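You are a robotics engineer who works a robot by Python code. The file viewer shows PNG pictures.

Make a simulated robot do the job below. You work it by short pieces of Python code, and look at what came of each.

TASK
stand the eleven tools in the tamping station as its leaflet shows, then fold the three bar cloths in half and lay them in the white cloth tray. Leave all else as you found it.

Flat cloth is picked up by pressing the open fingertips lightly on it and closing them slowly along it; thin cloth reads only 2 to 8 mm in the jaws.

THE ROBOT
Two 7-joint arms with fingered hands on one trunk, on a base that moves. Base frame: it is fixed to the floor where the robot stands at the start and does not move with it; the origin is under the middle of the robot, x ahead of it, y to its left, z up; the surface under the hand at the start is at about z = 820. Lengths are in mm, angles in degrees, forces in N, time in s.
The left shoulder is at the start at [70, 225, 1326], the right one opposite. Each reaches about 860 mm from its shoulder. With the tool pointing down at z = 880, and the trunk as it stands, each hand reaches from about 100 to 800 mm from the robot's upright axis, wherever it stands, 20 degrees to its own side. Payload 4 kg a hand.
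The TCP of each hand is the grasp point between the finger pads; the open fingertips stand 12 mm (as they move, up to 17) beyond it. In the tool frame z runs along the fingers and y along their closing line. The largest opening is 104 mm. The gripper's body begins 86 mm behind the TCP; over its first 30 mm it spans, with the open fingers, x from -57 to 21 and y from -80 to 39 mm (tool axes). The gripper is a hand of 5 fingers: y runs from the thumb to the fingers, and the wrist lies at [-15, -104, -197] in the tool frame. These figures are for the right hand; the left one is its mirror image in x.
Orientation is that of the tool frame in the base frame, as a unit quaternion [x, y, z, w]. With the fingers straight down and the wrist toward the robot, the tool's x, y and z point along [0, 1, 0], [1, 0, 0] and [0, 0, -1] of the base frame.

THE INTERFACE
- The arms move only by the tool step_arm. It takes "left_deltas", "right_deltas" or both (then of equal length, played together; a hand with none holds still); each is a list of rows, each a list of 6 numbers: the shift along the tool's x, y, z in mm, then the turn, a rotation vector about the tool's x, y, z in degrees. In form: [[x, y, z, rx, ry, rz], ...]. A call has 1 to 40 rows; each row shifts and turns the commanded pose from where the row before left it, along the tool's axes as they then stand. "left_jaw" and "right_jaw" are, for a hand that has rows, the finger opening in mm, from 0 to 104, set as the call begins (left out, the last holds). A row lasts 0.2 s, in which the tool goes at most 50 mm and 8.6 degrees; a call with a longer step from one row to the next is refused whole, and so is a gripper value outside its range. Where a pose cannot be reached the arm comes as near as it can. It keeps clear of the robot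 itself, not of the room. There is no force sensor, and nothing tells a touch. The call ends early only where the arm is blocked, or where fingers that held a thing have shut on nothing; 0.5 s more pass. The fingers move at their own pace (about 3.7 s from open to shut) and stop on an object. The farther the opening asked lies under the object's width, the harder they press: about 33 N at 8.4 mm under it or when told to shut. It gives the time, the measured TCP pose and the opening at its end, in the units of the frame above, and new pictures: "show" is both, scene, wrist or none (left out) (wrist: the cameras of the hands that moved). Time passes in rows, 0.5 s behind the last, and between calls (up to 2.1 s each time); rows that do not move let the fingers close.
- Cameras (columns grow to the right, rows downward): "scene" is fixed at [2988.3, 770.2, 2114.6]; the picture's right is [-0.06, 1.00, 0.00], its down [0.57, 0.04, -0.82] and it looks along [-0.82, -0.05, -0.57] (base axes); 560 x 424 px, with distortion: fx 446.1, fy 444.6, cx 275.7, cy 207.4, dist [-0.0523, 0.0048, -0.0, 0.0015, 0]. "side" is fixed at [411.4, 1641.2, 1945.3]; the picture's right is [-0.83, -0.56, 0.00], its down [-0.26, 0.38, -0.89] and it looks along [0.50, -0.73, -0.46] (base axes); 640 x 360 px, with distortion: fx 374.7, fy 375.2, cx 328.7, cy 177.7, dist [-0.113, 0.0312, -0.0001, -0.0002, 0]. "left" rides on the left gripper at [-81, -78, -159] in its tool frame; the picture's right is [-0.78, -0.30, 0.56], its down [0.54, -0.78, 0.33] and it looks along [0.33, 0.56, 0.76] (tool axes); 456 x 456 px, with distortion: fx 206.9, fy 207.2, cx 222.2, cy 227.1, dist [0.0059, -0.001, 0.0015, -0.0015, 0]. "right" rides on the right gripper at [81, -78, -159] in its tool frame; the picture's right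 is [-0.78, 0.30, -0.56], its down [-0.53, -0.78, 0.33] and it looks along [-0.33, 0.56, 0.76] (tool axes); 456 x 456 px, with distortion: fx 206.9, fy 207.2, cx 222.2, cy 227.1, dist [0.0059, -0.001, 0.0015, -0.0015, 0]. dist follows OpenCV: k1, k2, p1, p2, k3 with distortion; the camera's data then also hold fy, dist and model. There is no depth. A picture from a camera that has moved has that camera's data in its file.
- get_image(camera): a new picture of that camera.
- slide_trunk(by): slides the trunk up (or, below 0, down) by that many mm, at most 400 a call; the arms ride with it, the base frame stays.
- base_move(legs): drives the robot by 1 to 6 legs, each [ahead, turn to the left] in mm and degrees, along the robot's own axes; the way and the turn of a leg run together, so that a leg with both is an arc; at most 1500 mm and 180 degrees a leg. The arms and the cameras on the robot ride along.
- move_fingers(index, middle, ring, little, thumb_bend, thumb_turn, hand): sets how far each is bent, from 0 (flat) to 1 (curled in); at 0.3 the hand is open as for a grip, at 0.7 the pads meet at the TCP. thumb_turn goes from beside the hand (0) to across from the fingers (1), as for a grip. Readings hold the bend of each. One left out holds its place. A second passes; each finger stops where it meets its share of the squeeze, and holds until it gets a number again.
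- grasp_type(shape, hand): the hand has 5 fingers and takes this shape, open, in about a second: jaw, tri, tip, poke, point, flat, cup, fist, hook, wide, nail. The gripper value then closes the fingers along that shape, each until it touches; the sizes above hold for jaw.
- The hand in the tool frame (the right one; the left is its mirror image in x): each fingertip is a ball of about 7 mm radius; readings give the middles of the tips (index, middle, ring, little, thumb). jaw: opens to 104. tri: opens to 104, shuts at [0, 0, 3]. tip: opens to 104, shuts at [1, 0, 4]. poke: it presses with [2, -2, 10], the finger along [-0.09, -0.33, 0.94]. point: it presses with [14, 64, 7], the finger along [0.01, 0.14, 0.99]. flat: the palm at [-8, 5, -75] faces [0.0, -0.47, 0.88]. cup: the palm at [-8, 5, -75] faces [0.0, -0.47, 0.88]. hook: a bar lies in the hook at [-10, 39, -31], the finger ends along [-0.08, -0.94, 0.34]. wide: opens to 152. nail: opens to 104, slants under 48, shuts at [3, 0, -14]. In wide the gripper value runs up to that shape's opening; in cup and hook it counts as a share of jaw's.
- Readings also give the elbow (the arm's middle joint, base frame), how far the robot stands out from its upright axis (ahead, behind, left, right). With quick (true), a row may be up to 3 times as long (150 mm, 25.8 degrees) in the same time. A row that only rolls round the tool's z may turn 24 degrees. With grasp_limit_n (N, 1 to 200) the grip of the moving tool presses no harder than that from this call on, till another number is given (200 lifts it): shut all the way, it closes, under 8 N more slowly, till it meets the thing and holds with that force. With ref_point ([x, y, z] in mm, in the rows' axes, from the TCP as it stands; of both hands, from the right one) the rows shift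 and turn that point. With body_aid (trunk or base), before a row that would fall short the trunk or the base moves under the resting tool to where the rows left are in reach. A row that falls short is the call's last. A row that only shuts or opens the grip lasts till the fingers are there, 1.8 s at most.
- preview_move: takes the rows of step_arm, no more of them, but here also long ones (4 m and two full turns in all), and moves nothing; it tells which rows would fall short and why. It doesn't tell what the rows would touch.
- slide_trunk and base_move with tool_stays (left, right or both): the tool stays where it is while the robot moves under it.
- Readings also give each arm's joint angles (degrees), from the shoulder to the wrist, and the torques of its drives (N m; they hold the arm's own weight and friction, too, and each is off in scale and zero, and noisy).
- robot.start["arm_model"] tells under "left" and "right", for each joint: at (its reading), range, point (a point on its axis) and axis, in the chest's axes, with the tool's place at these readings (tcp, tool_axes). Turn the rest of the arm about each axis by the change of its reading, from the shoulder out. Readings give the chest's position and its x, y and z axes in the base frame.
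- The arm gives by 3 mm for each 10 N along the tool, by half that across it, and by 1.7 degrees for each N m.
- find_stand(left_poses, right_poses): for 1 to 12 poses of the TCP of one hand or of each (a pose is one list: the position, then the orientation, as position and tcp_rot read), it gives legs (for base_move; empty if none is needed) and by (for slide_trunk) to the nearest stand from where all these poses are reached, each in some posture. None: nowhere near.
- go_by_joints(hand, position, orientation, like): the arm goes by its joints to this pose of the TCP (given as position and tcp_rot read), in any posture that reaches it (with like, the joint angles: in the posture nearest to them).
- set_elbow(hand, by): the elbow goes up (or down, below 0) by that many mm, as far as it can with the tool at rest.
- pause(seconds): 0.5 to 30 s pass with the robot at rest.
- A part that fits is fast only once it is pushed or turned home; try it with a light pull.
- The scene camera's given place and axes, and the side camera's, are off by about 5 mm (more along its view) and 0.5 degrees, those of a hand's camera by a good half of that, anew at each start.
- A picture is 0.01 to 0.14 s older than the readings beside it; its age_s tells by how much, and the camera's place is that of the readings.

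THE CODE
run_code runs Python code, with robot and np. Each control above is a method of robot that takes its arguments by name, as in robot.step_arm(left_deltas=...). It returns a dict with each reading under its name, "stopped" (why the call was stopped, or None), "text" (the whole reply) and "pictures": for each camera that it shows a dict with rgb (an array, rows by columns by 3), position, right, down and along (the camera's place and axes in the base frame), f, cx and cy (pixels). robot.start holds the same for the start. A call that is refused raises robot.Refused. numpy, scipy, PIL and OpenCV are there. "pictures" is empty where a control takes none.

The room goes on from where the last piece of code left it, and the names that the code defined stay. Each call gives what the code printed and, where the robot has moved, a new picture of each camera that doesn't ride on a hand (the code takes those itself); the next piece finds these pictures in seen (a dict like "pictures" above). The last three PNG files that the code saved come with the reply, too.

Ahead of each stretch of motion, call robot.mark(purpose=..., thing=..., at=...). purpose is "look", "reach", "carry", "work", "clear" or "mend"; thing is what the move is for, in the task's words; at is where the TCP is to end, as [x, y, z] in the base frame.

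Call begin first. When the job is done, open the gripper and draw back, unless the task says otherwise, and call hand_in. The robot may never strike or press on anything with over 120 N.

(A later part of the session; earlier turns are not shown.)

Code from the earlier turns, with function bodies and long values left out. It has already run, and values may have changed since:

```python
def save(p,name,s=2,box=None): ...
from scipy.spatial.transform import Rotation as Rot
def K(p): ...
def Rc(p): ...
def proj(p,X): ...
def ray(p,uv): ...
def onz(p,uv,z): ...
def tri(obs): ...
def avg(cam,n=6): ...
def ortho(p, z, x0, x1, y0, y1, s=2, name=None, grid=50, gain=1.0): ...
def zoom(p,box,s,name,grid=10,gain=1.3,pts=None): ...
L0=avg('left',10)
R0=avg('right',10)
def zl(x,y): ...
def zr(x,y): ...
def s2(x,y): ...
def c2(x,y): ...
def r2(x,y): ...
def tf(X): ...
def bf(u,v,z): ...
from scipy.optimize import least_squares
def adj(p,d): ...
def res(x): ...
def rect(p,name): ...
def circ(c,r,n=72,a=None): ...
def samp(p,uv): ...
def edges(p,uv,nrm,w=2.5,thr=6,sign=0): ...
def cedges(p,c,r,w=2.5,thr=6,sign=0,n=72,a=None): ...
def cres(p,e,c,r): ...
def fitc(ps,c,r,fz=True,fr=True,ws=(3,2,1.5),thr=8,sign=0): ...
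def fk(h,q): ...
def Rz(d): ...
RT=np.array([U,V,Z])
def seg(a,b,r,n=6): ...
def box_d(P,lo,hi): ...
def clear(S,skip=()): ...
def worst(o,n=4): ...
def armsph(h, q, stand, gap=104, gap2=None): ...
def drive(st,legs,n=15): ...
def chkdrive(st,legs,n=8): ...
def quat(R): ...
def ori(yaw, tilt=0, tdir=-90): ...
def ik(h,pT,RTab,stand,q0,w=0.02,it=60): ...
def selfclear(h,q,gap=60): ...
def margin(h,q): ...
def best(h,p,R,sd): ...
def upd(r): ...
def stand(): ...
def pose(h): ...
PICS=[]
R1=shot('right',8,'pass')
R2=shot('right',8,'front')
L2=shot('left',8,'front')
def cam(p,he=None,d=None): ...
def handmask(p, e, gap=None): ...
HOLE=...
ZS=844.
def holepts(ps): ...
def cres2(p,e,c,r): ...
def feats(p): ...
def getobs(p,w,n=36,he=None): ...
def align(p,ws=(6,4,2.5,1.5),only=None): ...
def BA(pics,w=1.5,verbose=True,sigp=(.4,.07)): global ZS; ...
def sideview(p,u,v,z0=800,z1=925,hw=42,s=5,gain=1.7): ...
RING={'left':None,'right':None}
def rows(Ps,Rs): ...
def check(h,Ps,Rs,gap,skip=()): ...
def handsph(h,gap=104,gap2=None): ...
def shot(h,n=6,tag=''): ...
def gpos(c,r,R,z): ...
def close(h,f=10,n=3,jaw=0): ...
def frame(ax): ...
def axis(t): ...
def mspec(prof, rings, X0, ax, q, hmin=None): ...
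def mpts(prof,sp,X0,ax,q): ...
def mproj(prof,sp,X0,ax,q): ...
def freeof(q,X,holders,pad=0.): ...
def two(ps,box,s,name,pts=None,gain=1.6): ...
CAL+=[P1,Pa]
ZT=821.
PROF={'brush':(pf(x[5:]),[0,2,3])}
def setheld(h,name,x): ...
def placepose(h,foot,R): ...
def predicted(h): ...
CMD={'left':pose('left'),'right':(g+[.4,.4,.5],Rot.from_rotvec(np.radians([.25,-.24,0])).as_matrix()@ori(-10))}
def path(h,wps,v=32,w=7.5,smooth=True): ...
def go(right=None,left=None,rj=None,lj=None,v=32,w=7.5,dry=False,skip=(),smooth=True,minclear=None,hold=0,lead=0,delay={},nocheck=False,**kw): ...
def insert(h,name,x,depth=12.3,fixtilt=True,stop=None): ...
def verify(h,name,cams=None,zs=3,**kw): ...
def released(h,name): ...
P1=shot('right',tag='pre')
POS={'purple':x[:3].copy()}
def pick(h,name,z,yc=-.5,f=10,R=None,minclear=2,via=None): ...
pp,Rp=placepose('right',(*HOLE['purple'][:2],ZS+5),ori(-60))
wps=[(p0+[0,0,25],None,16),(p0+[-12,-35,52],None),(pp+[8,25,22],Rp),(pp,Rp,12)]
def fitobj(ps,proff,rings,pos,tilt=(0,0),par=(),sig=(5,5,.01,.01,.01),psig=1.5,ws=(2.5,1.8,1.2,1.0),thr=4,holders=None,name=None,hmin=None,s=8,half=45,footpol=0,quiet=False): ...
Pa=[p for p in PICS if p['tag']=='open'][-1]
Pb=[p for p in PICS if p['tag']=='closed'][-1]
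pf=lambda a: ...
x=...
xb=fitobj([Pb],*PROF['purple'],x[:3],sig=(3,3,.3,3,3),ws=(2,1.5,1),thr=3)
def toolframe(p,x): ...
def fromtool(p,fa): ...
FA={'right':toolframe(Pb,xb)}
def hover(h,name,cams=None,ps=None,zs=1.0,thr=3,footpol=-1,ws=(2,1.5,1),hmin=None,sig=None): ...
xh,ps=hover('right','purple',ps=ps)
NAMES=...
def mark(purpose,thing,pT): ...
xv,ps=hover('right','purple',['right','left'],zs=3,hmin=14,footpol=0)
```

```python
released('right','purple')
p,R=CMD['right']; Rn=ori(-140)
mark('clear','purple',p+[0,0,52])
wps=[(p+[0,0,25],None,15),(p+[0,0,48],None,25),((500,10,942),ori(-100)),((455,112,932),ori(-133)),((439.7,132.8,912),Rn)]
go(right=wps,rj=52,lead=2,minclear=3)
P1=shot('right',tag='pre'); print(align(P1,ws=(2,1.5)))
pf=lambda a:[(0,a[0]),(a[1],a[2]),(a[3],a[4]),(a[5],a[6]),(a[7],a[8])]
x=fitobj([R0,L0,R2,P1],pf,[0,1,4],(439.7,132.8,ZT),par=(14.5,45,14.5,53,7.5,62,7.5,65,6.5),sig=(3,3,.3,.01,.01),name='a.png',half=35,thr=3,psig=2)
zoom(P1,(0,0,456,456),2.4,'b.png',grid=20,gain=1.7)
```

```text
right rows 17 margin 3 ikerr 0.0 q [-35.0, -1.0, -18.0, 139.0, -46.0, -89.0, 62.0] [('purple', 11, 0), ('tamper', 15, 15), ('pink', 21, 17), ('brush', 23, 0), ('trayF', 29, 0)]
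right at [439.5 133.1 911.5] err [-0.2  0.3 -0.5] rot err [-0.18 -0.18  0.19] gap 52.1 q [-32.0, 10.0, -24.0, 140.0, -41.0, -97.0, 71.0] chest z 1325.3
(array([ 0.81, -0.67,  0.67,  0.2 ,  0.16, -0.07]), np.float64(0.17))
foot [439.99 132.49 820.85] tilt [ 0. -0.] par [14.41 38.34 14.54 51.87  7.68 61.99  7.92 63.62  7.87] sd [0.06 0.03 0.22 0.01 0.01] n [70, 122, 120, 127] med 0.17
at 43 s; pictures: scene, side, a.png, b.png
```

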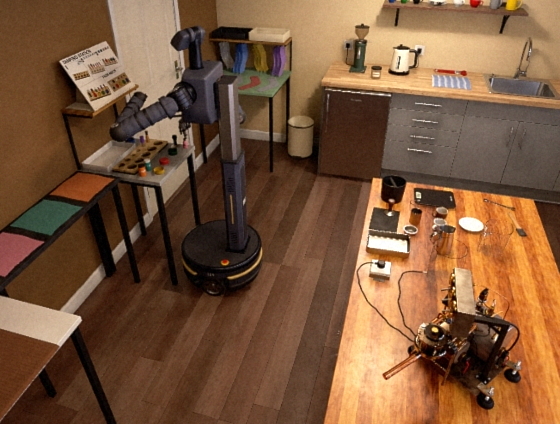

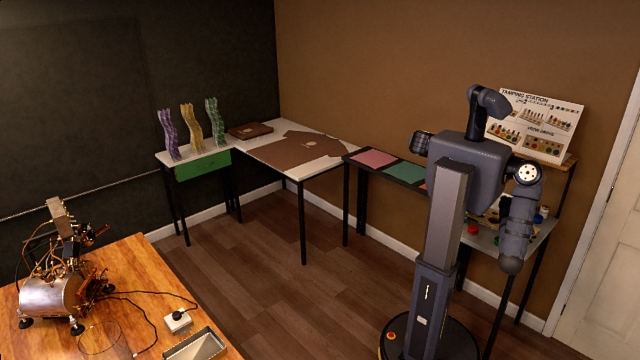

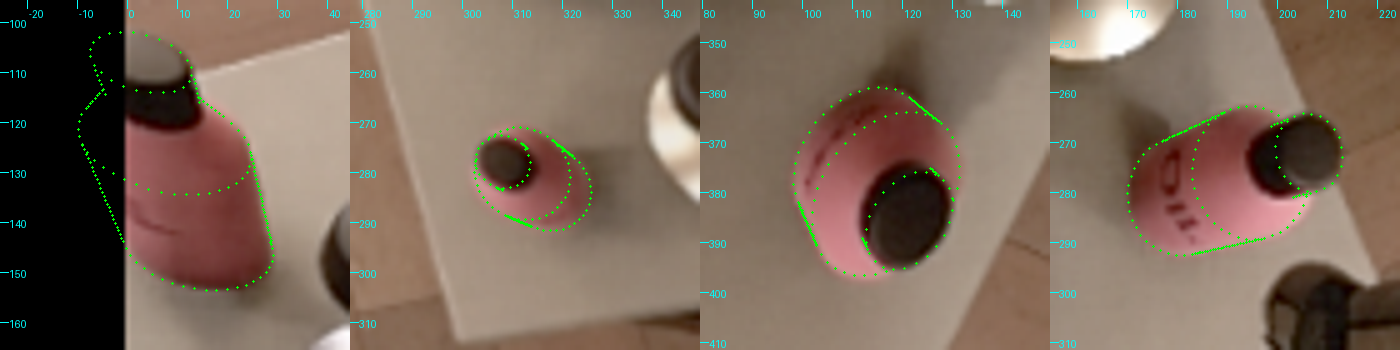

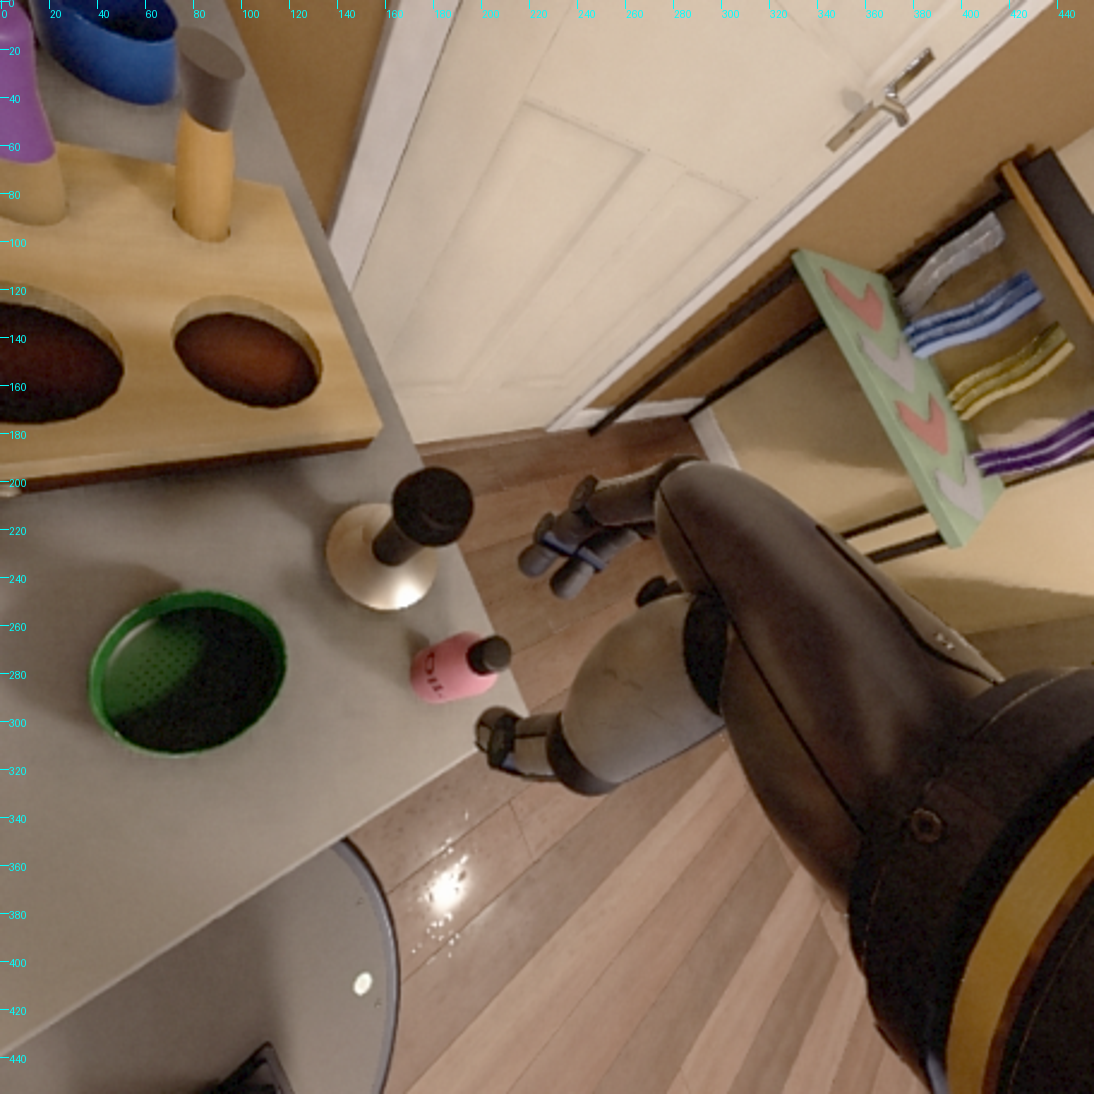

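```python
pf=lambda a:[(0,a[0]),(a[1],a[2]),(a[3],a[4]),(a[5],a[6]),(a[7],a[8])]
x=fitobj([R0,L0,R2,P1],pf,[0,3,4],(440,132.5,ZT),par=(14.4,39,14.5,46,12,52,7.8,63.5,7.8),sig=(3,3,.3,.01,.01),name='b.png',half=35,thr=3,psig=1.5,ws=(1.8,1.2,1))
PROF['pink']=(pf(x[5:]),[0,3,4]); POS['pink']=x[:3].copy()
def pick(h,name,z,yc=-.5,f=10,R=None,minclear=2,via=None,pos=None):
    R=CMD[h][1] if R is None else R; c=POS[name]; g=np.array([c[0],c[1],z])-R[:,1]*yc if pos is None else pos
    e=pose(h)[0]-CMD[h][0]; g[:2]-=.5*e[:2]
    mark('reach',name,g); go(**{h:(via or [])+[(g,R)]},v=20,skip=(name,),minclear=minclear)
    Pa=shot(h,tag='open'); print(align(Pa,ws=(2,1.5))); close(h,f,1); Pb=shot(h,tag='closed'); Pb['gone'].add(name); print(align(Pb,ws=(2,1.5)))
    xa=fitobj([Pa],*PROF[name],c,sig=(2,2,.3,.01,.01),thr=3)
    xb=fitobj([Pb],*PROF[name],xa[:3]+[0,0,.1],sig=(3,3,.3,2,2),ws=(3,2,1.5,1),name='a.png',thr=3,half=int(max(45,2*HOLE[name][2])))
    FA[h]=toolframe(Pb,xb); setheld(h,name,xb); return xb
xb=pick('right','pink',855)
pp,Rp=placepose('right',(*HOLE['pink'][:2],ZS+5),ori(-40))
p0=CMD['right'][0]
wps=[(p0+[2,0,25],None,16),(p0+[45,-5,52],ori(-128)),((560,20,915),ori(-85)),(pp+[0,30,28],Rp),(pp,Rp,12)]
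go(right=wps,dry=True)
```

```text
foot [440.03 132.48 820.96] tilt [ 0. -0.] par [14.46 38.12 14.39 45.46 10.87 50.68  7.67 63.41  7.91] sd [0.06 0.03 0.22 0.01 0.01] n [70, 111, 116, 120] med 0.11
right rows 5 margin 4 ikerr 0.1 q [-33.0, 10.0, -23.0, 130.0, -40.0, -88.0, 78.0] [('tamper', 16, 5), ('table', 23, 5), ('leg1', 44, 5), ('green', 56, 5), ('station', 88, 5)]
right at [439.4 132.5 853.8] err [-0.4  0.5 -1.2] rot err [-0.15 -0.07  0.35] gap 52.1 q [-32.0, 14.0, -25.0, 130.0, -39.0, -90.0, 81.0] chest z 1325.5
(array([ 0.96, -0.52,  0.85,  0.28,  0.18, -0.16]), np.float64(0.13))
gap 21.1 [[8.8, 15.1, 4.5], [-9.6, 15.3, 3.5], [-24.9, -7.0, -60.4], [-36.3, -7.0, -65.6], [1.4, -21.5, 3.2]] t 46.6 [439.2 132.5 853.9]
(array([ 1.03, -0.5 ,  0.79,  0.29,  0.19, -0.15]), np.float64(0.16))
foot [440.2  132.55 821.15] tilt [-0. -0.] par [] sd [0.2  0.06 0.25 0.01 0.01] n [114] med 0.15
foot [441.73 132.79 821.32] tilt [-0.36  0.29] par [] sd [0.24 0.13 0.29 0.28 0.18] n [80] med 0.17
in hand: foot [ 1.35 -2.17 32.58] axis deg [-0.3   0.13]
right rows 22 margin 7 ikerr 0.0 q [25.0, 25.0, -40.0, 95.0, 39.0, -61.0, -7.0] [('held-station', 6, 22), ('tamper', 13, 4), ('purple', 19, 22), ('held-leg1', 22, 0), ('table', 23, 0)]
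at 47 s; pictures: scene, side, b.png, a.png
```

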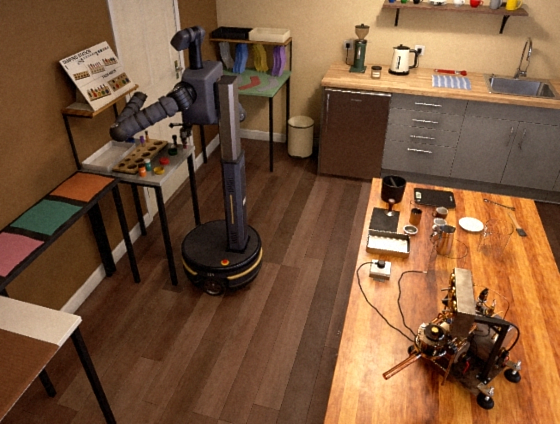

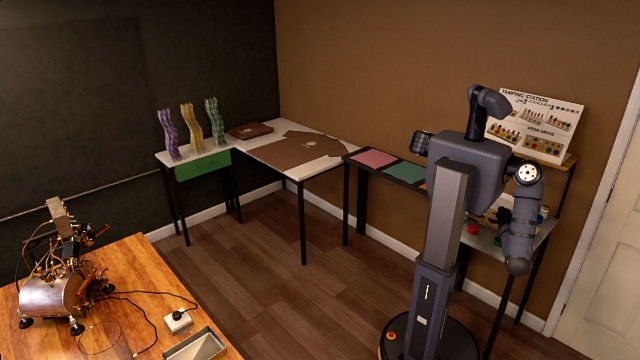

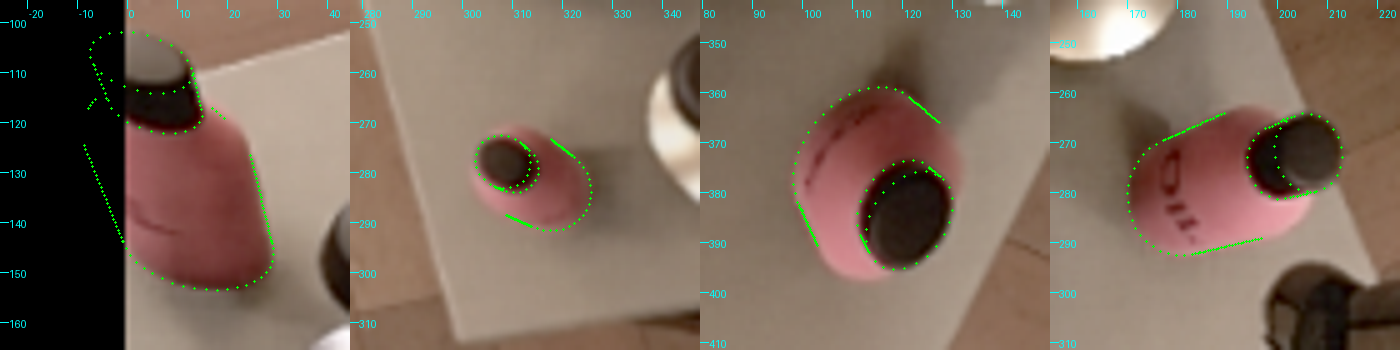

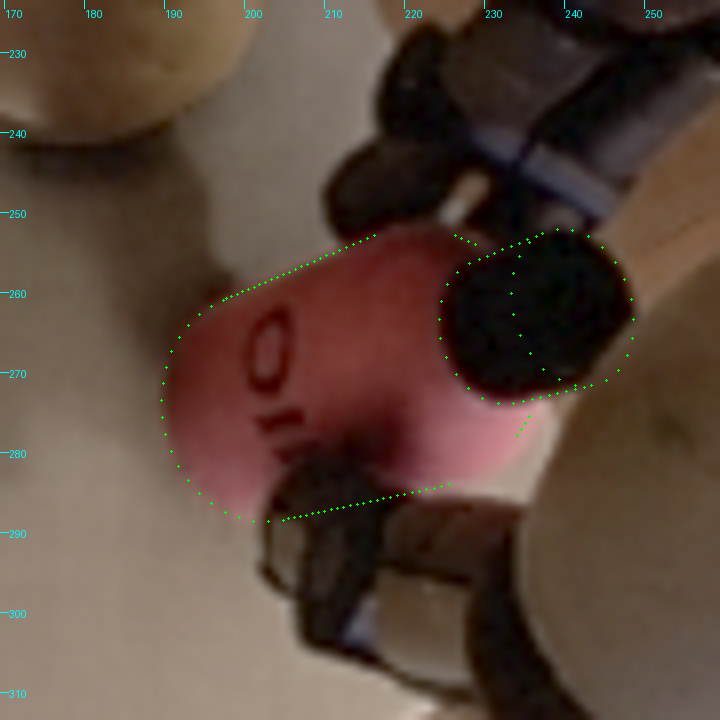

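```python
mark('carry','pink',pp)
go(right=wps,minclear=3)
xh,ps=hover('right','pink',['right','left'])
```

```text
right rows 22 margin 7 ikerr 0.0 q [25.0, 25.0, -40.0, 95.0, 39.0, -61.0, -7.0] [('held-station', 6, 22), ('tamper', 13, 4), ('purple', 19, 22), ('held-leg1', 22, 0), ('table', 23, 0)]
right at [ 602.2 -115.1  884.3] err [ 0.2  0.5 -1.4] rot err [0.09 0.04 0.26] gap 19.1 q [25.0, 25.0, -40.0, 94.0, 39.0, -61.0, -8.0] chest z 1326.0
(array([ 0.42,  0.11,  0.11,  0.07,  0.08, -0.06]), np.float64(0.18)) (array([-0.06, -0.29, -0.14,  0.09,  0.07,  0.01]), np.float64(0.1)) pred [ 601.66 -113.54  851.05] [-0.1 -0.4]
foot [ 600.7  -114.18  851.54] tilt [ 0.22 -0.56] par [] sd [0.09 0.17 0.3  0.13 0.19] n [82, 64] med 0.1
hole [ 601.13 -113.31   15.23] off [-0.43 -0.86  3.46]
in hand: foot [-0.1  -1.73 32.76] axis deg [-0.54  0.56]
at 51 s; pictures: scene, side, a.png
```

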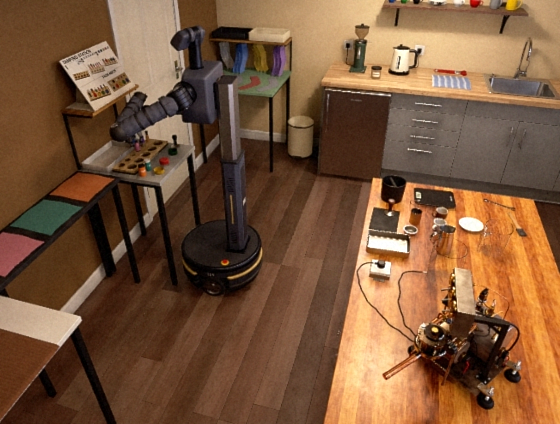

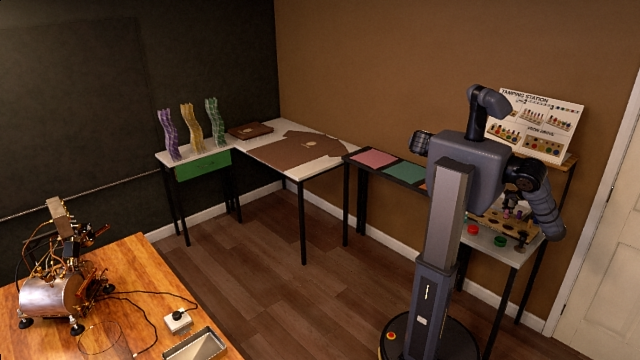

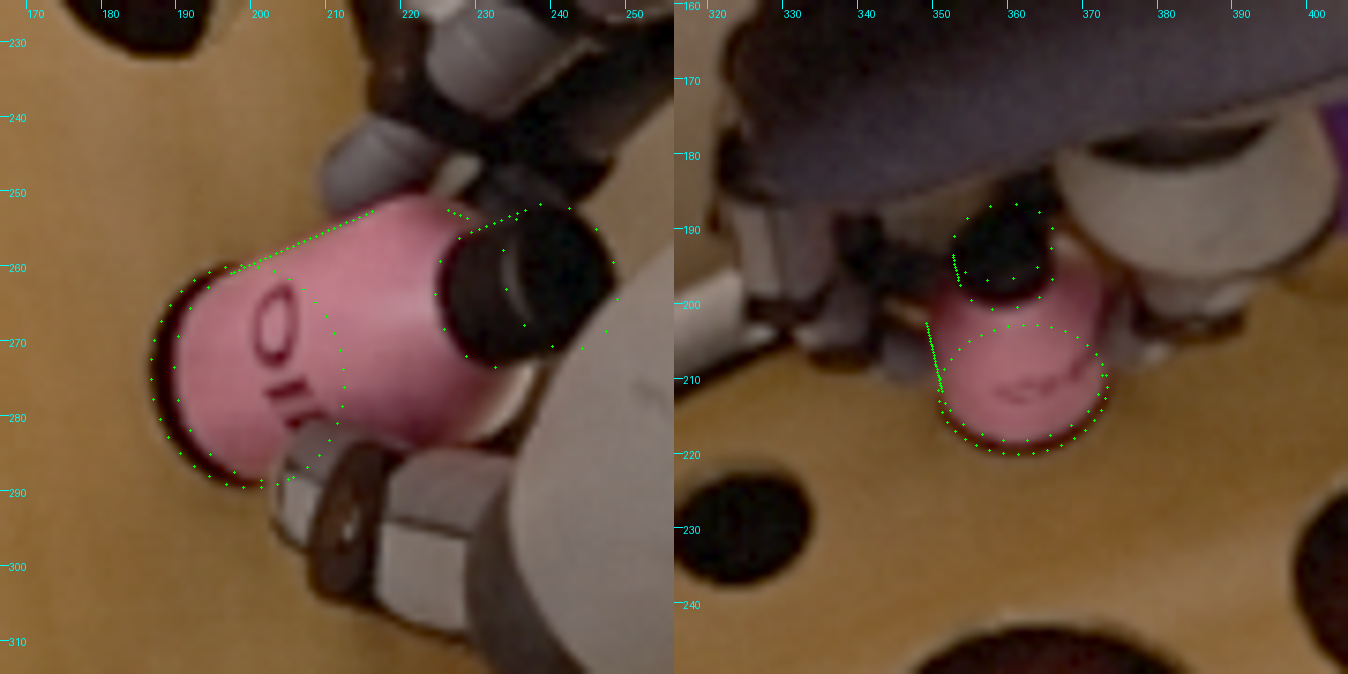

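```python
FA['right']=toolframe(ps[0],xh)
insert('right','pink',xh)
xv,ps=hover('right','pink',['right','left'],zs=3,hmin=14,footpol=0)
```

```text
corr [ 0.43  0.86 -3.46]
right at [ 602.3 -114.3  869.7] err [ 0.   0.  -0.2] rot err [0.01 0.   0.26] gap 20.5 q [23.0, 25.0, -40.0, 93.0, 38.0, -58.0, -9.0] chest z 1326.1
(array([ 0.46,  0.03, -0.12,  0.03,  0.02, -0.04]), np.float64(0.18)) (array([ 0.03, -0.4 , -0.31,  0.1 ,  0.07,  0.01]), np.float64(0.1)) pred [ 601.09 -113.88  836.69] [-0.1  0.1]
foot [ 600.93 -113.24  837.21] tilt [0.18 0.14] par [] sd [0.23 0.66 0.35 0.27 0.66] n [60, 43] med 0.12
hole [ 601.13 -113.31   15.23] off [ -0.21   0.07 -10.87]
in hand: foot [ 0.28 -2.13 32.47] axis deg [-0.36  0.7 ]
at 53 s; pictures: scene, side, a.png
```

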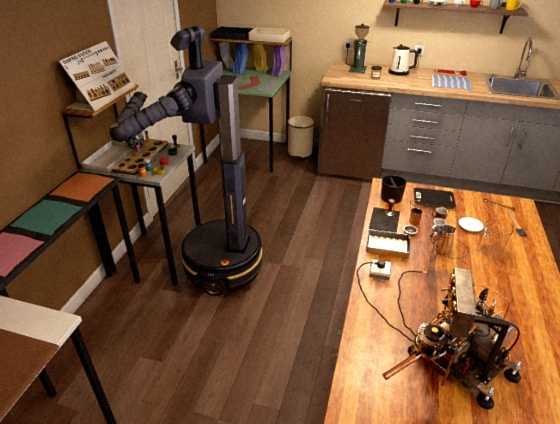

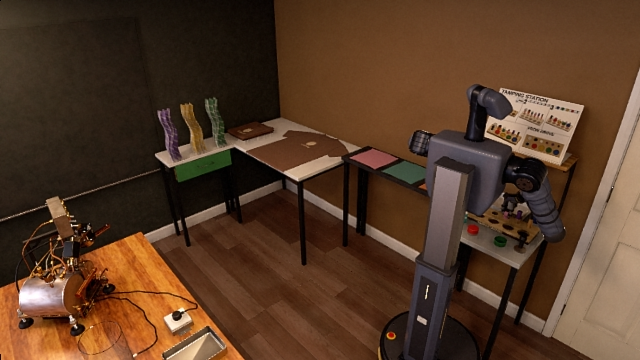

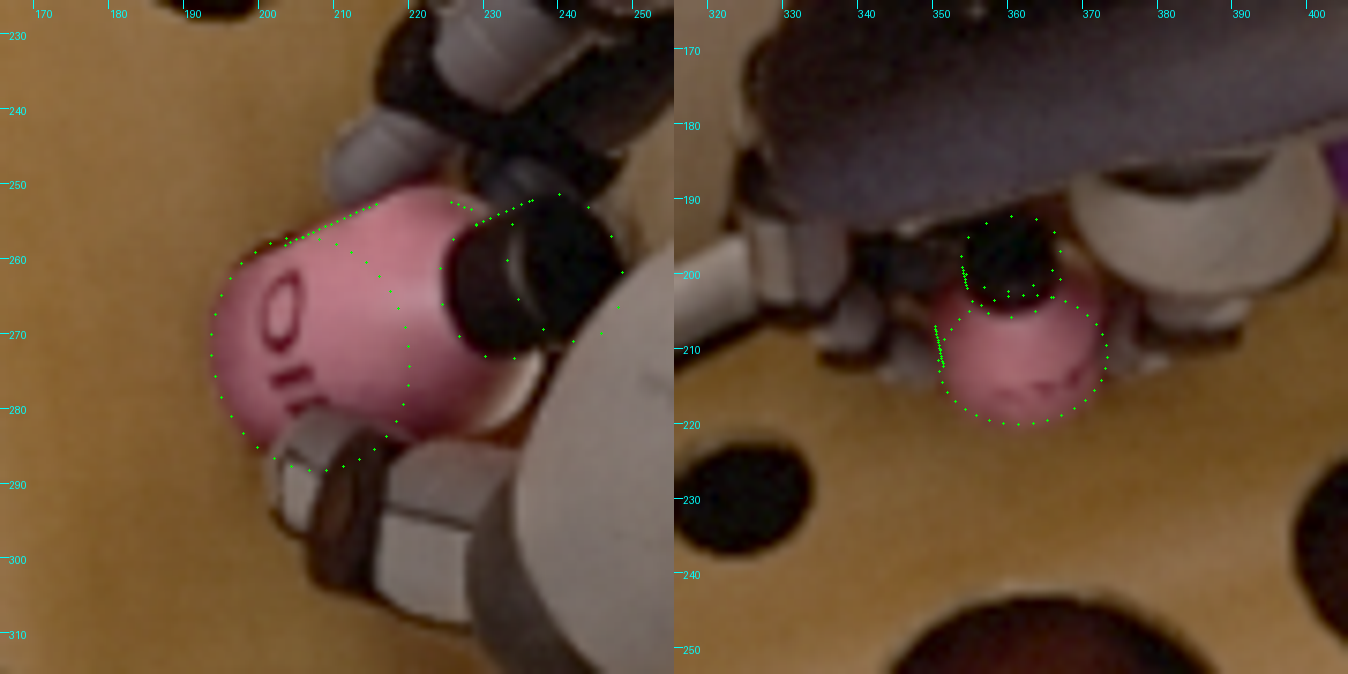

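```python
released('right','pink')
mark('reach','teal',(763.6,47.5,915))
r=upd(robot.grasp_type(shape='tri',hand='left')); RING['left']='tri'; print(r['left_fingertips'],r['right_finger_gap'])
p,R=CMD['right']
wr=[(p+[0,0,28],None,15),(p+[0,0,72],None,25),((470,-70,975),ori(-72))]
wl=[((763.6,42,960),ori(-98)),((763.6,47.5,915),ori(-100),20)]
go(right=wr,left=wl,rj=52,lj=54,lead=2,delay={'left':2},minclear=3)
P1=shot('left',tag='pre'); Pr=shot('right',tag='wait'); print(align(P1,ws=(2,1.5)),align(Pr,ws=(2,1.5)))
CAL+=[P1,Pr]+[p for p in PICS if p['tag']=='pre' and p['hand']=='right'][1:]+[p for p in PICS if p['tag']=='hover' and p['hand']=='right']
CAL=list({id(p):p for p in CAL}.values()); BA(CAL,1.3)
zoom(P1,(0,0,456,456),2.4,'b.png',grid=20,gain=1.7,pts=holepts([P1])[0]);zoom(Pr,(0,0,456,456),2.4,'c.png',grid=20,gain=1.7)
```

```text
[[-8.3, 58.1, 2.6], [8.6, 59.1, 4.5], [24.7, -7.1, -51.9], [36.1, -8.9, -56.6], [-0.6, -59.3, 2.0]] 20.5
right rows 11 margin 20 ikerr 0.1 q [10.0, 39.0, -22.0, 124.0, 28.0, -78.0, 26.0] [('pink', 6, 0), ('station', 11, 0), ('purple', 11, 0), ('trayF', 16, 0), ('brush', 37, 9)]
left rows 10 margin 11 ikerr 0.0 q [47.0, 44.0, -93.0, 128.0, 9.0, -75.0, 79.0] [('teal', 21, 10), ('orange', 46, 10), ('station', 56, 10), ('yellow', 63, 10), ('shelf', 78, 0)]
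right at [470.2 -70.4 974.2] err [ 0.2 -0.4 -0.8] rot err [-0.05 -0.25  0.29] gap 52.1 q [10.0, 40.0, -22.0, 124.0, 28.0, -78.0, 25.0] chest z 1324.9
left at [764.1  47.1 914.7] err [ 0.5 -0.4 -0.3] rot err [-0.    0.11  0.19] gap 53.1 q [46.0, 44.0, -92.0, 129.0, 9.0, -76.0, 78.0] chest z 1324.9
(array([-0.61, -0.13,  0.23, -0.  ,  0.03,  0.01]), np.float64(0.11)) (array([ 0.23, -0.1 ,  0.03,  0.17, -0.02,  0.03]), np.float64(0.13))
HE {'left': [-2.03, -2.35, 0.18, 0.07, 0.14, -0.1], 'right': [0.89, 0.63, 0.14, 0.08, -0.0, -0.15]} sd [0.46 0.46 1.79 0.06 0.06 0.07 0.25 0.27 1.78 0.04 0.04 0.06 1.79]
ZS 847.95 med [np.float64(0.16), np.float64(0.12), np.float64(0.18), np.float64(0.13), np.float64(0.1), np.float64(0.14), np.float64(0.21), np.float64(0.13), np.float64(0.11), np.float64(0.14), np.float64(0.13), np.float64(0.1), np.float64(0.12), np.float64(0.11), np.float64(0.11), np.float64(0.11)]
[[-0.38  0.82  0.03  0.03  0.   -0.04]
 [-0.47 -0.19  0.42  0.02  0.03 -0.01]
 [-0.08 -0.21  0.    0.01 -0.02  0.  ]
 [ 0.08  0.2  -0.07  0.02  0.    0.02]
 [-0.14  0.23  0.02  0.    0.02  0.03]
 [ 0.13 -0.09 -0.09 -0.   -0.01  0.01]
 [ 0.09 -0.06 -0.25  0.   -0.02 -0.03]
 [-0.37 -0.13  0.04 -0.02  0.01  0.01]
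 [-0.03  0.26  0.03  0.04  0.01  0.03]
 [-0.19  0.    0.05 -0.05  0.   -0.02]
 [ 0.19 -0.13  0.05  0.02 -0.01 -0.01]
 [ 0.16  0.    0.01  0.   -0.02  0.02]
 [ 0.1  -0.18  0.04  0.01 -0.01  0.01]
 [ 0.04 -0.21 -0.06  0.01 -0.    0.  ]
 [ 0.06  0.02  0.02 -0.    0.01 -0.02]
 [ 0.12 -0.03 -0.09 -0.01 -0.01 -0.01]]
{'tamper': [795.5, -40.9, 29.6], 'red': [715.5, -41.0, 28.7], 'yellow': [635.7, -41.2, 30.7], 'green': [555.7, -41.5, 30.8], 'blue': [475.8, -41.7, 30.8], 'white': [795.7, -112.8, 22.7], 'orange': [727.8, -112.9, 19.8], 'teal': [663.9, -113.1, 16.8], 'pink': [600.9, -113.3, 15.3], 'purple': [539.0, -113.4, 13.8], 'brush': [475.9, -113.7, 11.3]}
{'orange': [828.7, 46.7, 889.2, 18.8], 'teal': [763.5, 47.5, 889.2, 16.0], 'yellow': [772.6, 122.6, 841.8, 29.2], 'red': [677.5, 107.1, 854.6, 27.4], 'green': [535.6, 92.1, 847.2, 28.9], 'tamperb': [443.5, 65.4, 826.8, 29.1], 'blue': [480.0, -246.6, 852.9, 29.2]}
at 58 s; pictures: scene, side, b.png, c.png
```

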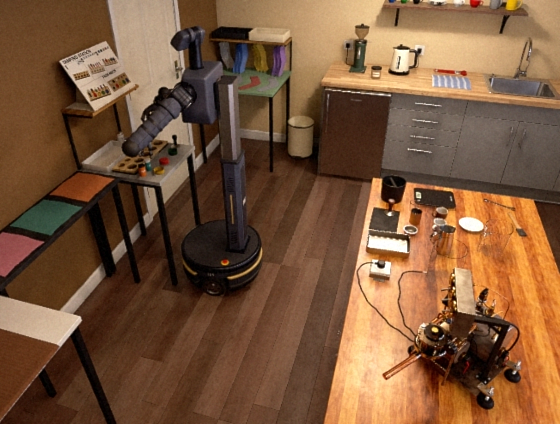

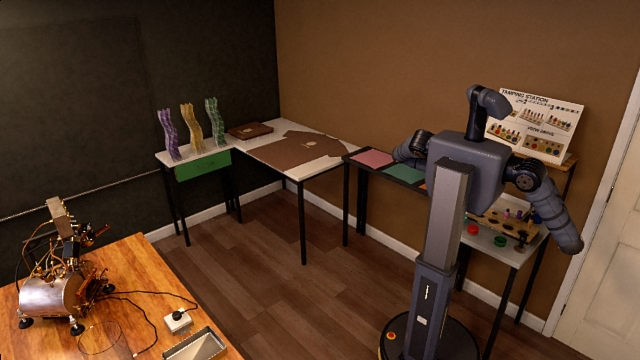

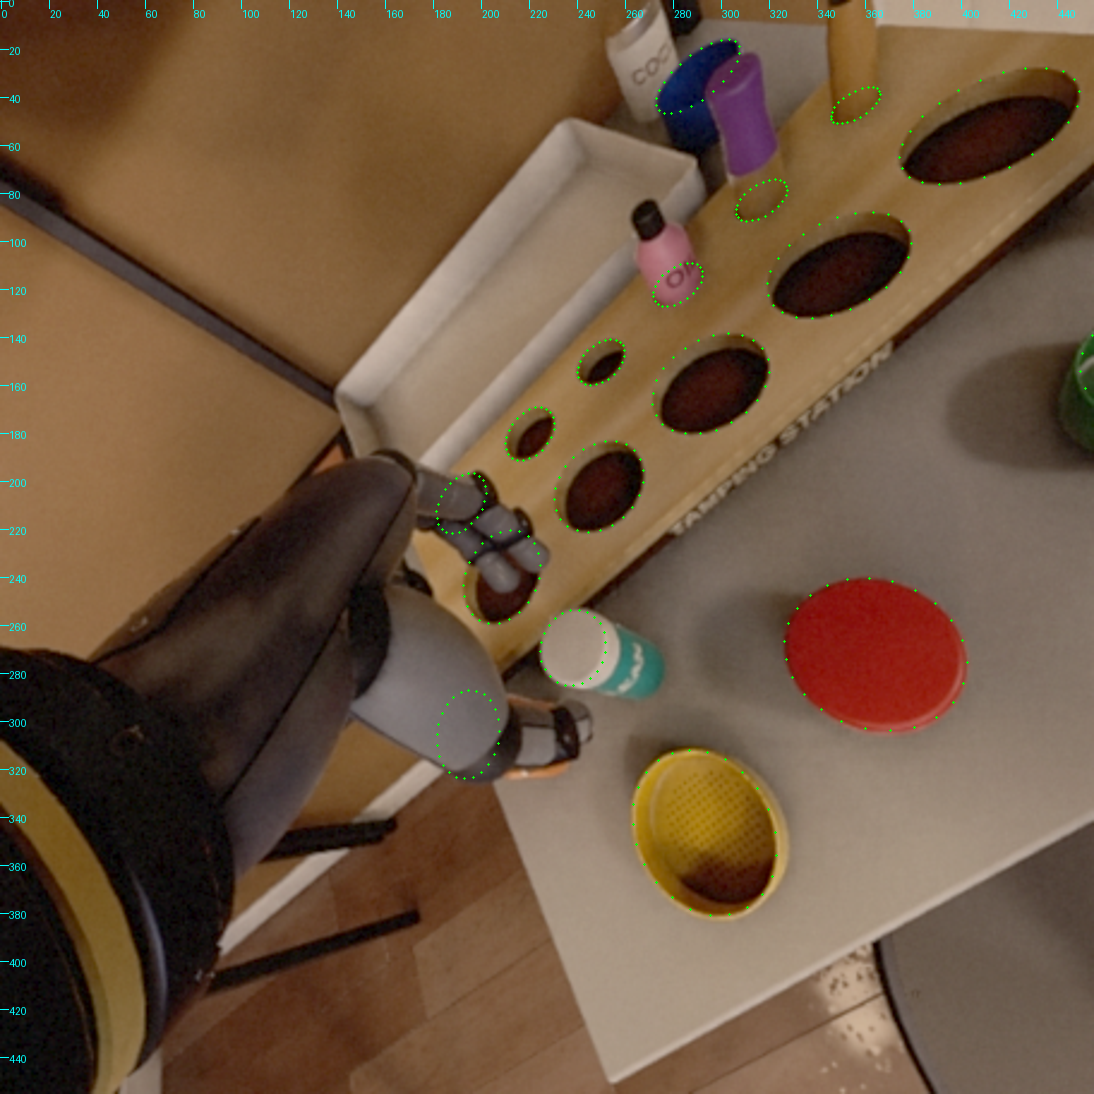

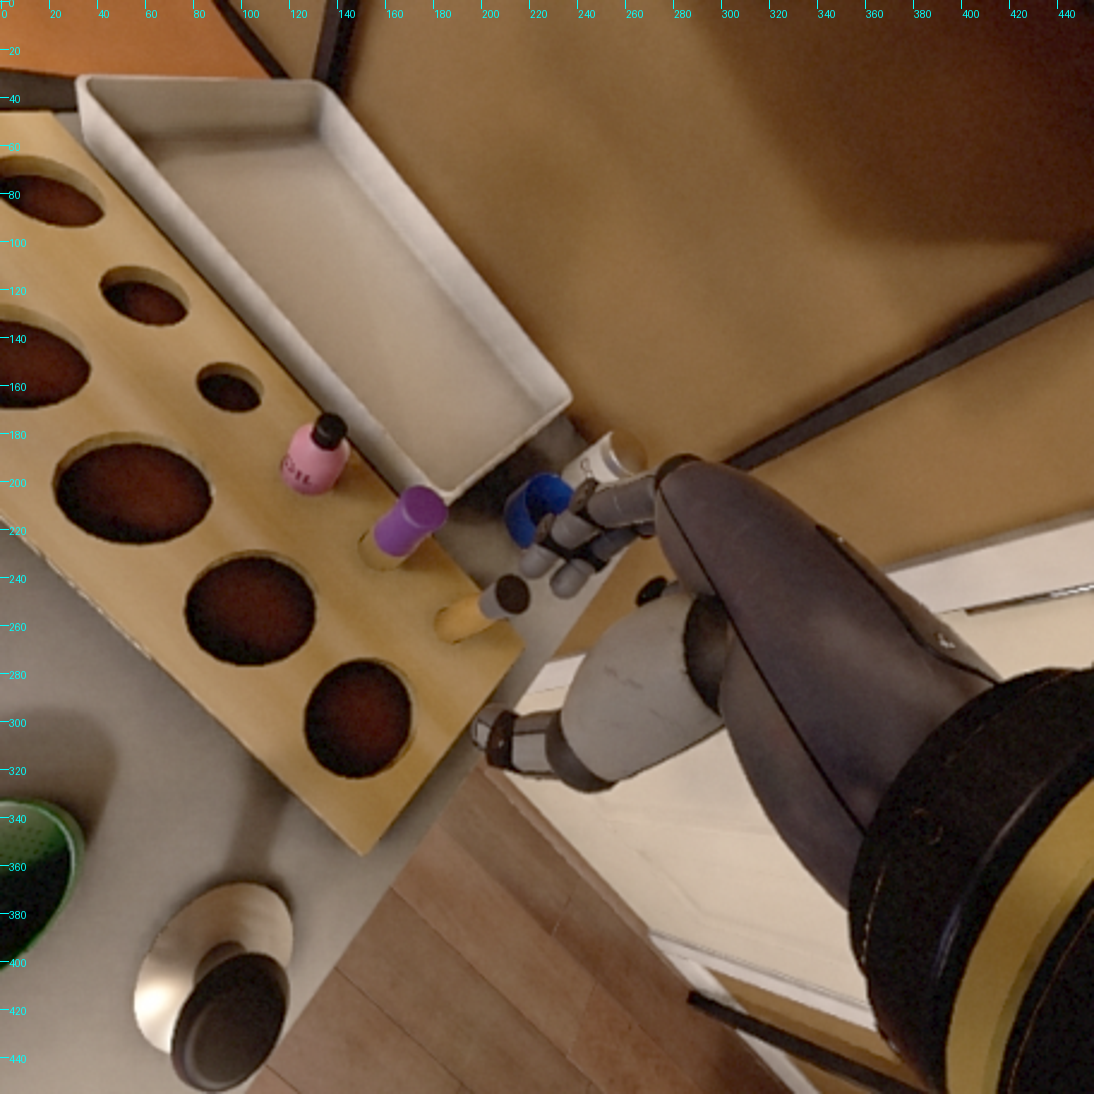

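```python
Ppre=[p for p in PICS if p['tag']=='pre']
pf=lambda a:[(0,a[0]),(a[1],a[2]),(a[3],a[4])]
x=fitobj([R1,L2,Ppre[1],P1],pf,[0,1,2],(763.5,47.5,ZT),par=(16,55,16,68,16),sig=(3,3,.3,.01,.01),name='b.png',half=35,thr=3,psig=1.5)
PROF['teal']=(pf(x[5:]),[0,1,2]); POS['teal']=x[:3].copy()
xb=pick('left','teal',868,yc=-1)
pp,Rp=placepose('left',(*HOLE['teal'][:2],ZS+5),ori(-100))
p0=CMD['left'][0]
wps=[(p0+[0,0,25],None,16),(p0+[-12,-15,52],None),(pp+[12,25,22],Rp),(pp,Rp,12)]
go(left=wps,dry=True)
```

```text
foot [763.16  46.95 821.03] tilt [0. 0.] par [15.7  56.86 16.68 68.94 15.5 ] sd [0.05 0.05 0.19 0.01 0.01] n [125, 164, 172, 169] med 0.19
left rows 5 margin 15 ikerr 0.0 q [43.0, 42.0, -94.0, 121.0, 4.0, -70.0, 80.0] [('station', 10, 5), ('orange', 17, 5), ('yellow', 19, 5), ('table', 36, 5), ('red', 60, 5)]
left at [762.7  46.2 868. ] err [-0.1  0.1  0. ] rot err [-0.    0.11  0.19] gap 53.1 q [43.0, 42.0, -94.0, 121.0, 4.0, -70.0, 80.0] chest z 1325.3
(array([-0.59, -0.31,  0.29, -0.02,  0.03,  0.02]), np.float64(0.11))
gap 29.0 [[-8.8, 16.7, 3.0], [8.8, 18.8, 3.2], [24.6, -7.4, -60.1], [36.6, -8.2, -66.1], [-0.3, -22.8, 1.7]] t 61.3 [762.5  46.2 867.9]
(array([-0.59, -0.29,  0.11, -0.05,  0.06,  0.03]), np.float64(0.11))
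foot [762.83  46.9  821.01] tilt [ 0. -0.] par [] sd [0.11 0.15 0.26 0.01 0.01] n [148] med 0.19
foot [761.84  45.08 821.02] tilt [1.35 0.19] par [] sd [0.16 0.2  0.28 0.17 0.18] n [113] med 0.17
in hand: foot [-0.35  1.16 46.88] axis deg [ 1.18 -0.4 ]
left rows 13 margin 19 ikerr 0.0 q [56.0, 17.0, -87.0, 91.0, 23.0, -68.0, 68.0] [('held-station', 5, 13), ('orange', 17, 0), ('station', 17, 0), ('yellow', 27, 0), ('held-orange', 31, 0)]
at 61 s; pictures: scene, side, b.png, a.png
```

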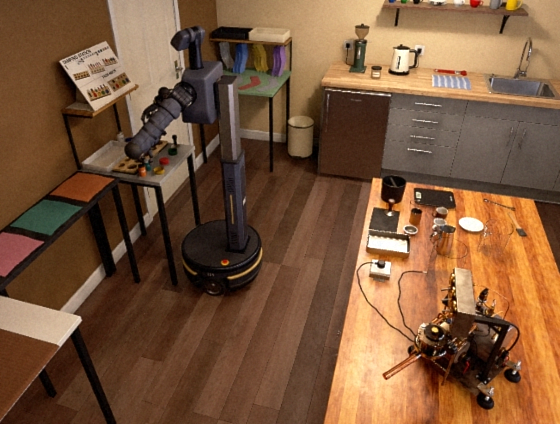

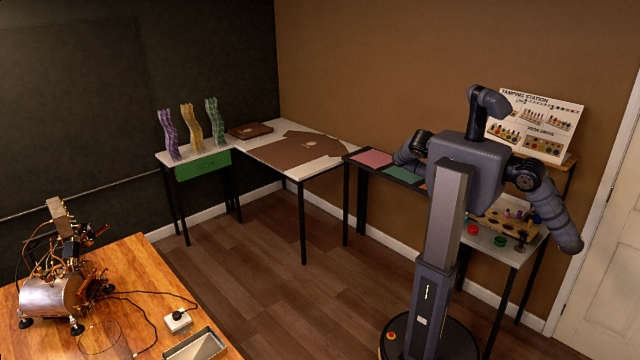

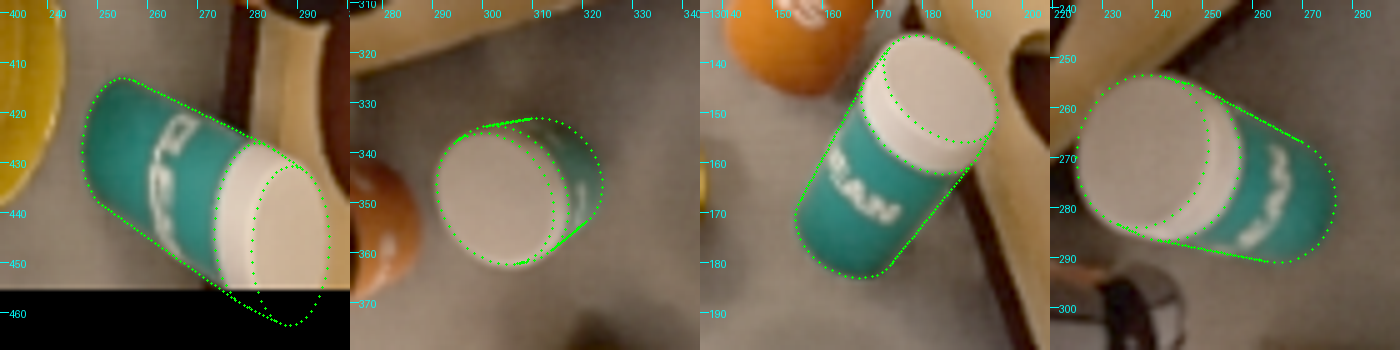

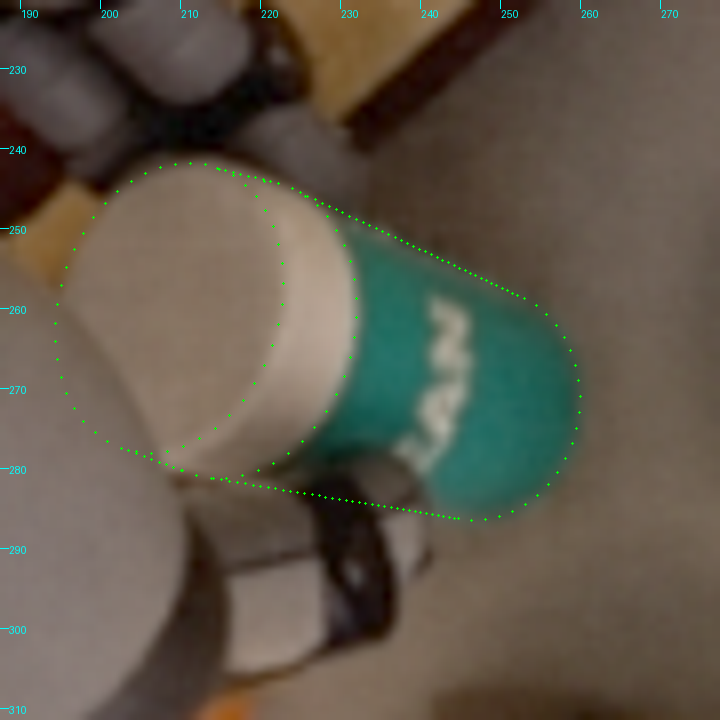

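```python
def last(tag): return [p for p in PICS if p['tag']==tag][-1]
pf=lambda a:[(0,a[0]),(a[1],a[0]),(a[1]+.05,a[2]),(a[3]-1.2,a[2]),(a[3],a[4])]
x=fitobj([R1,L2,Ppre[1],P1,last('open')],pf,[0,2,3,4],(763.2,47,ZT),par=(15.8,57,16.4,69,15.5),sig=(3,3,.3,.01,.01),name='b.png',half=35,thr=3,psig=1,ws=(1.5,1.2,1))
PROF['teal']=(pf(x[5:]),[0,2,4])
xb=fitobj([last('closed')],*PROF['teal'],x[:3],sig=(3,3,.3,2,2),ws=(3,2,1.5,1),thr=3); FA['left']=toolframe(last('closed'),xb); setheld('left','teal',xb)
pp,Rp=placepose('left',(*HOLE['teal'][:2],ZS+5),ori(-100))
wps=[(p0+[0,0,25],None,16),(p0+[-12,-15,52],None),(pp+[12,25,22],Rp),(pp,Rp,12)]
mark('carry','teal',pp)
go(left=wps,minclear=3)
xh,ps=hover('left','teal',['left','right'],footpol=0)
```

```text
foot [763.08  46.91 821.47] tilt [0. 0.] par [16.1  56.23 16.62 68.11 15.31] sd [0.04 0.05 0.16 0.01 0.01] n [146, 171, 203, 184, 162] med 0.17
foot [762.08  44.89 821.44] tilt [1.19 0.31] par [] sd [0.16 0.2  0.28 0.16 0.18] n [108] med 0.16
in hand: foot [-0.09  1.3  46.46] axis deg [ 1.01 -0.49]
left rows 13 margin 19 ikerr 0.0 q [56.0, 17.0, -87.0, 91.0, 23.0, -68.0, 68.0] [('held-station', 5, 13), ('orange', 17, 0), ('station', 17, 0), ('yellow', 27, 0), ('held-orange', 30, 0)]
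left at [ 662.5 -112.2  899.4] err [-0.9 -0.2 -0. ] rot err [-0.06  0.05  0.08] gap 25.7 q [56.0, 17.0, -88.0, 91.0, 23.0, -68.0, 68.0] chest z 1325.8
(array([-0.36, -0.4 ,  0.34, -0.02, -0.04, -0.02]), np.float64(0.12)) (array([-0.17, -0.01, -0.19,  0.1 , -0.05,  0.06]), np.float64(0.12)) pred [ 663.32 -113.3   853.17] [-0.  0.]
foot [ 664.03 -112.59  853.39] tilt [-1.54 -0.12] par [] sd [0.16 0.18 0.36 0.13 0.16] n [105, 125] med 0.16
hole [ 663.94 -113.07   16.79] off [0.09 0.48 5.44]
in hand: foot [ 0.82  0.44 46.03] axis deg [-0.53 -0.05]
at 64 s; pictures: scene, side, b.png, a.png
```

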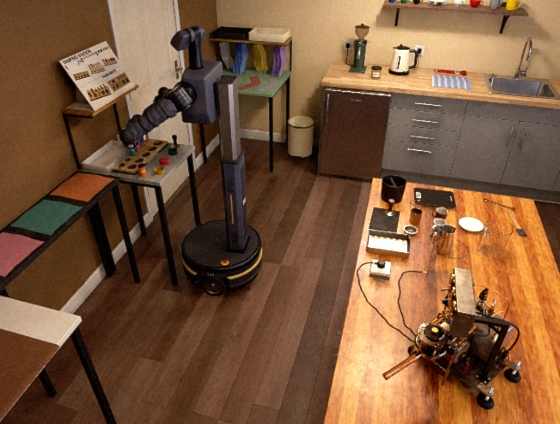

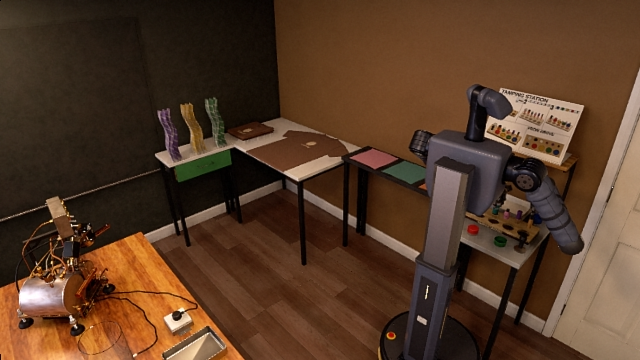

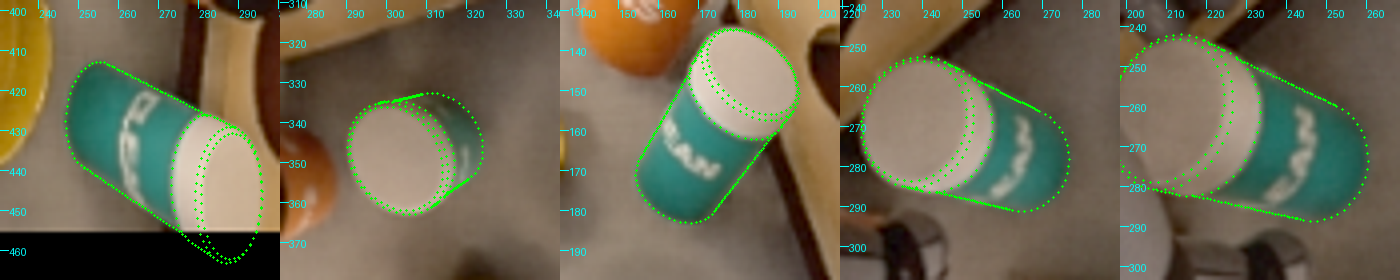

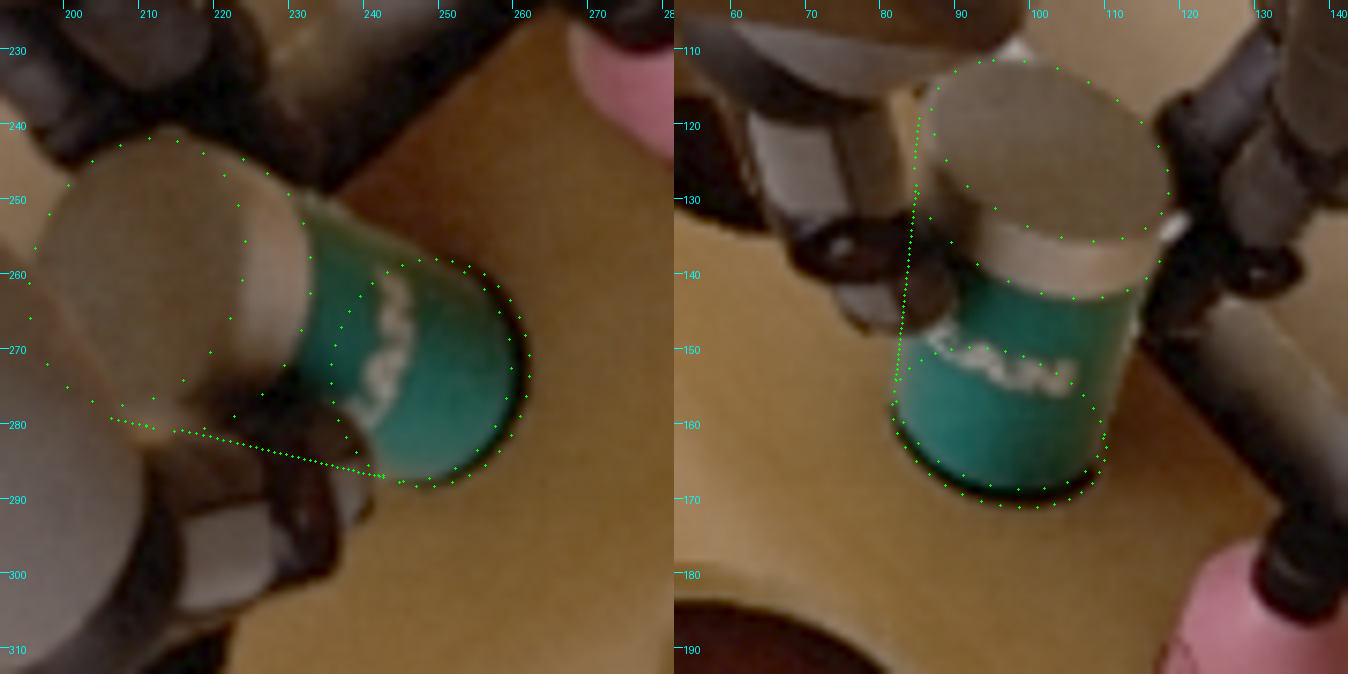

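```python
xh2,ps=hover('left','teal',ps=ps,footpol=-1)
xh=(xh+xh2)/2; xh[3:5]*=.6
FA['left']=toolframe(ps[0],xh2)
insert('left','teal',xh,depth=12.2)
xv,ps=hover('left','teal',['left','right'],zs=3,hmin=14,footpol=0)
```

```text
pred [ 663.32 -113.3   853.17] [-0.  0.]
foot [ 664.04 -112.58  853.41] tilt [-1.58 -0.1 ] par [] sd [0.16 0.18 0.36 0.13 0.16] n [105, 125] med 0.17
hole [ 663.94 -113.07   16.79] off [0.1  0.49 5.46]
in hand: foot [ 0.83  0.43 46.01] axis deg [-0.57 -0.05]
corr [-0.09 -0.49 -5.45]
left at [ 663.4 -112.3  883.6] err [-0.6  0.2  1.8] rot err [-0.35  0.02  0.08] gap 25.7 q [54.0, 17.0, -88.0, 89.0, 21.0, -65.0, 69.0] chest z 1325.9
(array([-0.41, -0.52,  0.48,  0.15, -0.04,  0.02]), np.float64(0.13)) (array([-0.22, -0.28, -0.24,  0.11, -0.08,  0.03]), np.float64(0.11)) pred [ 664.2  -112.97  837.74] [-0.6  0.1]
foot [ 664.88 -114.4   837.19] tilt [-0.71  0.99] par [] sd [0.39 0.63 0.49 0.29 0.45] n [74, 80] med 0.16
hole [ 663.94 -113.07   16.79] off [  0.94  -1.33 -10.76]
in hand: foot [ 1.69  1.73 46.42] axis deg [-0.74 -0.77]
at 66 s; pictures: scene, side, a.png
```

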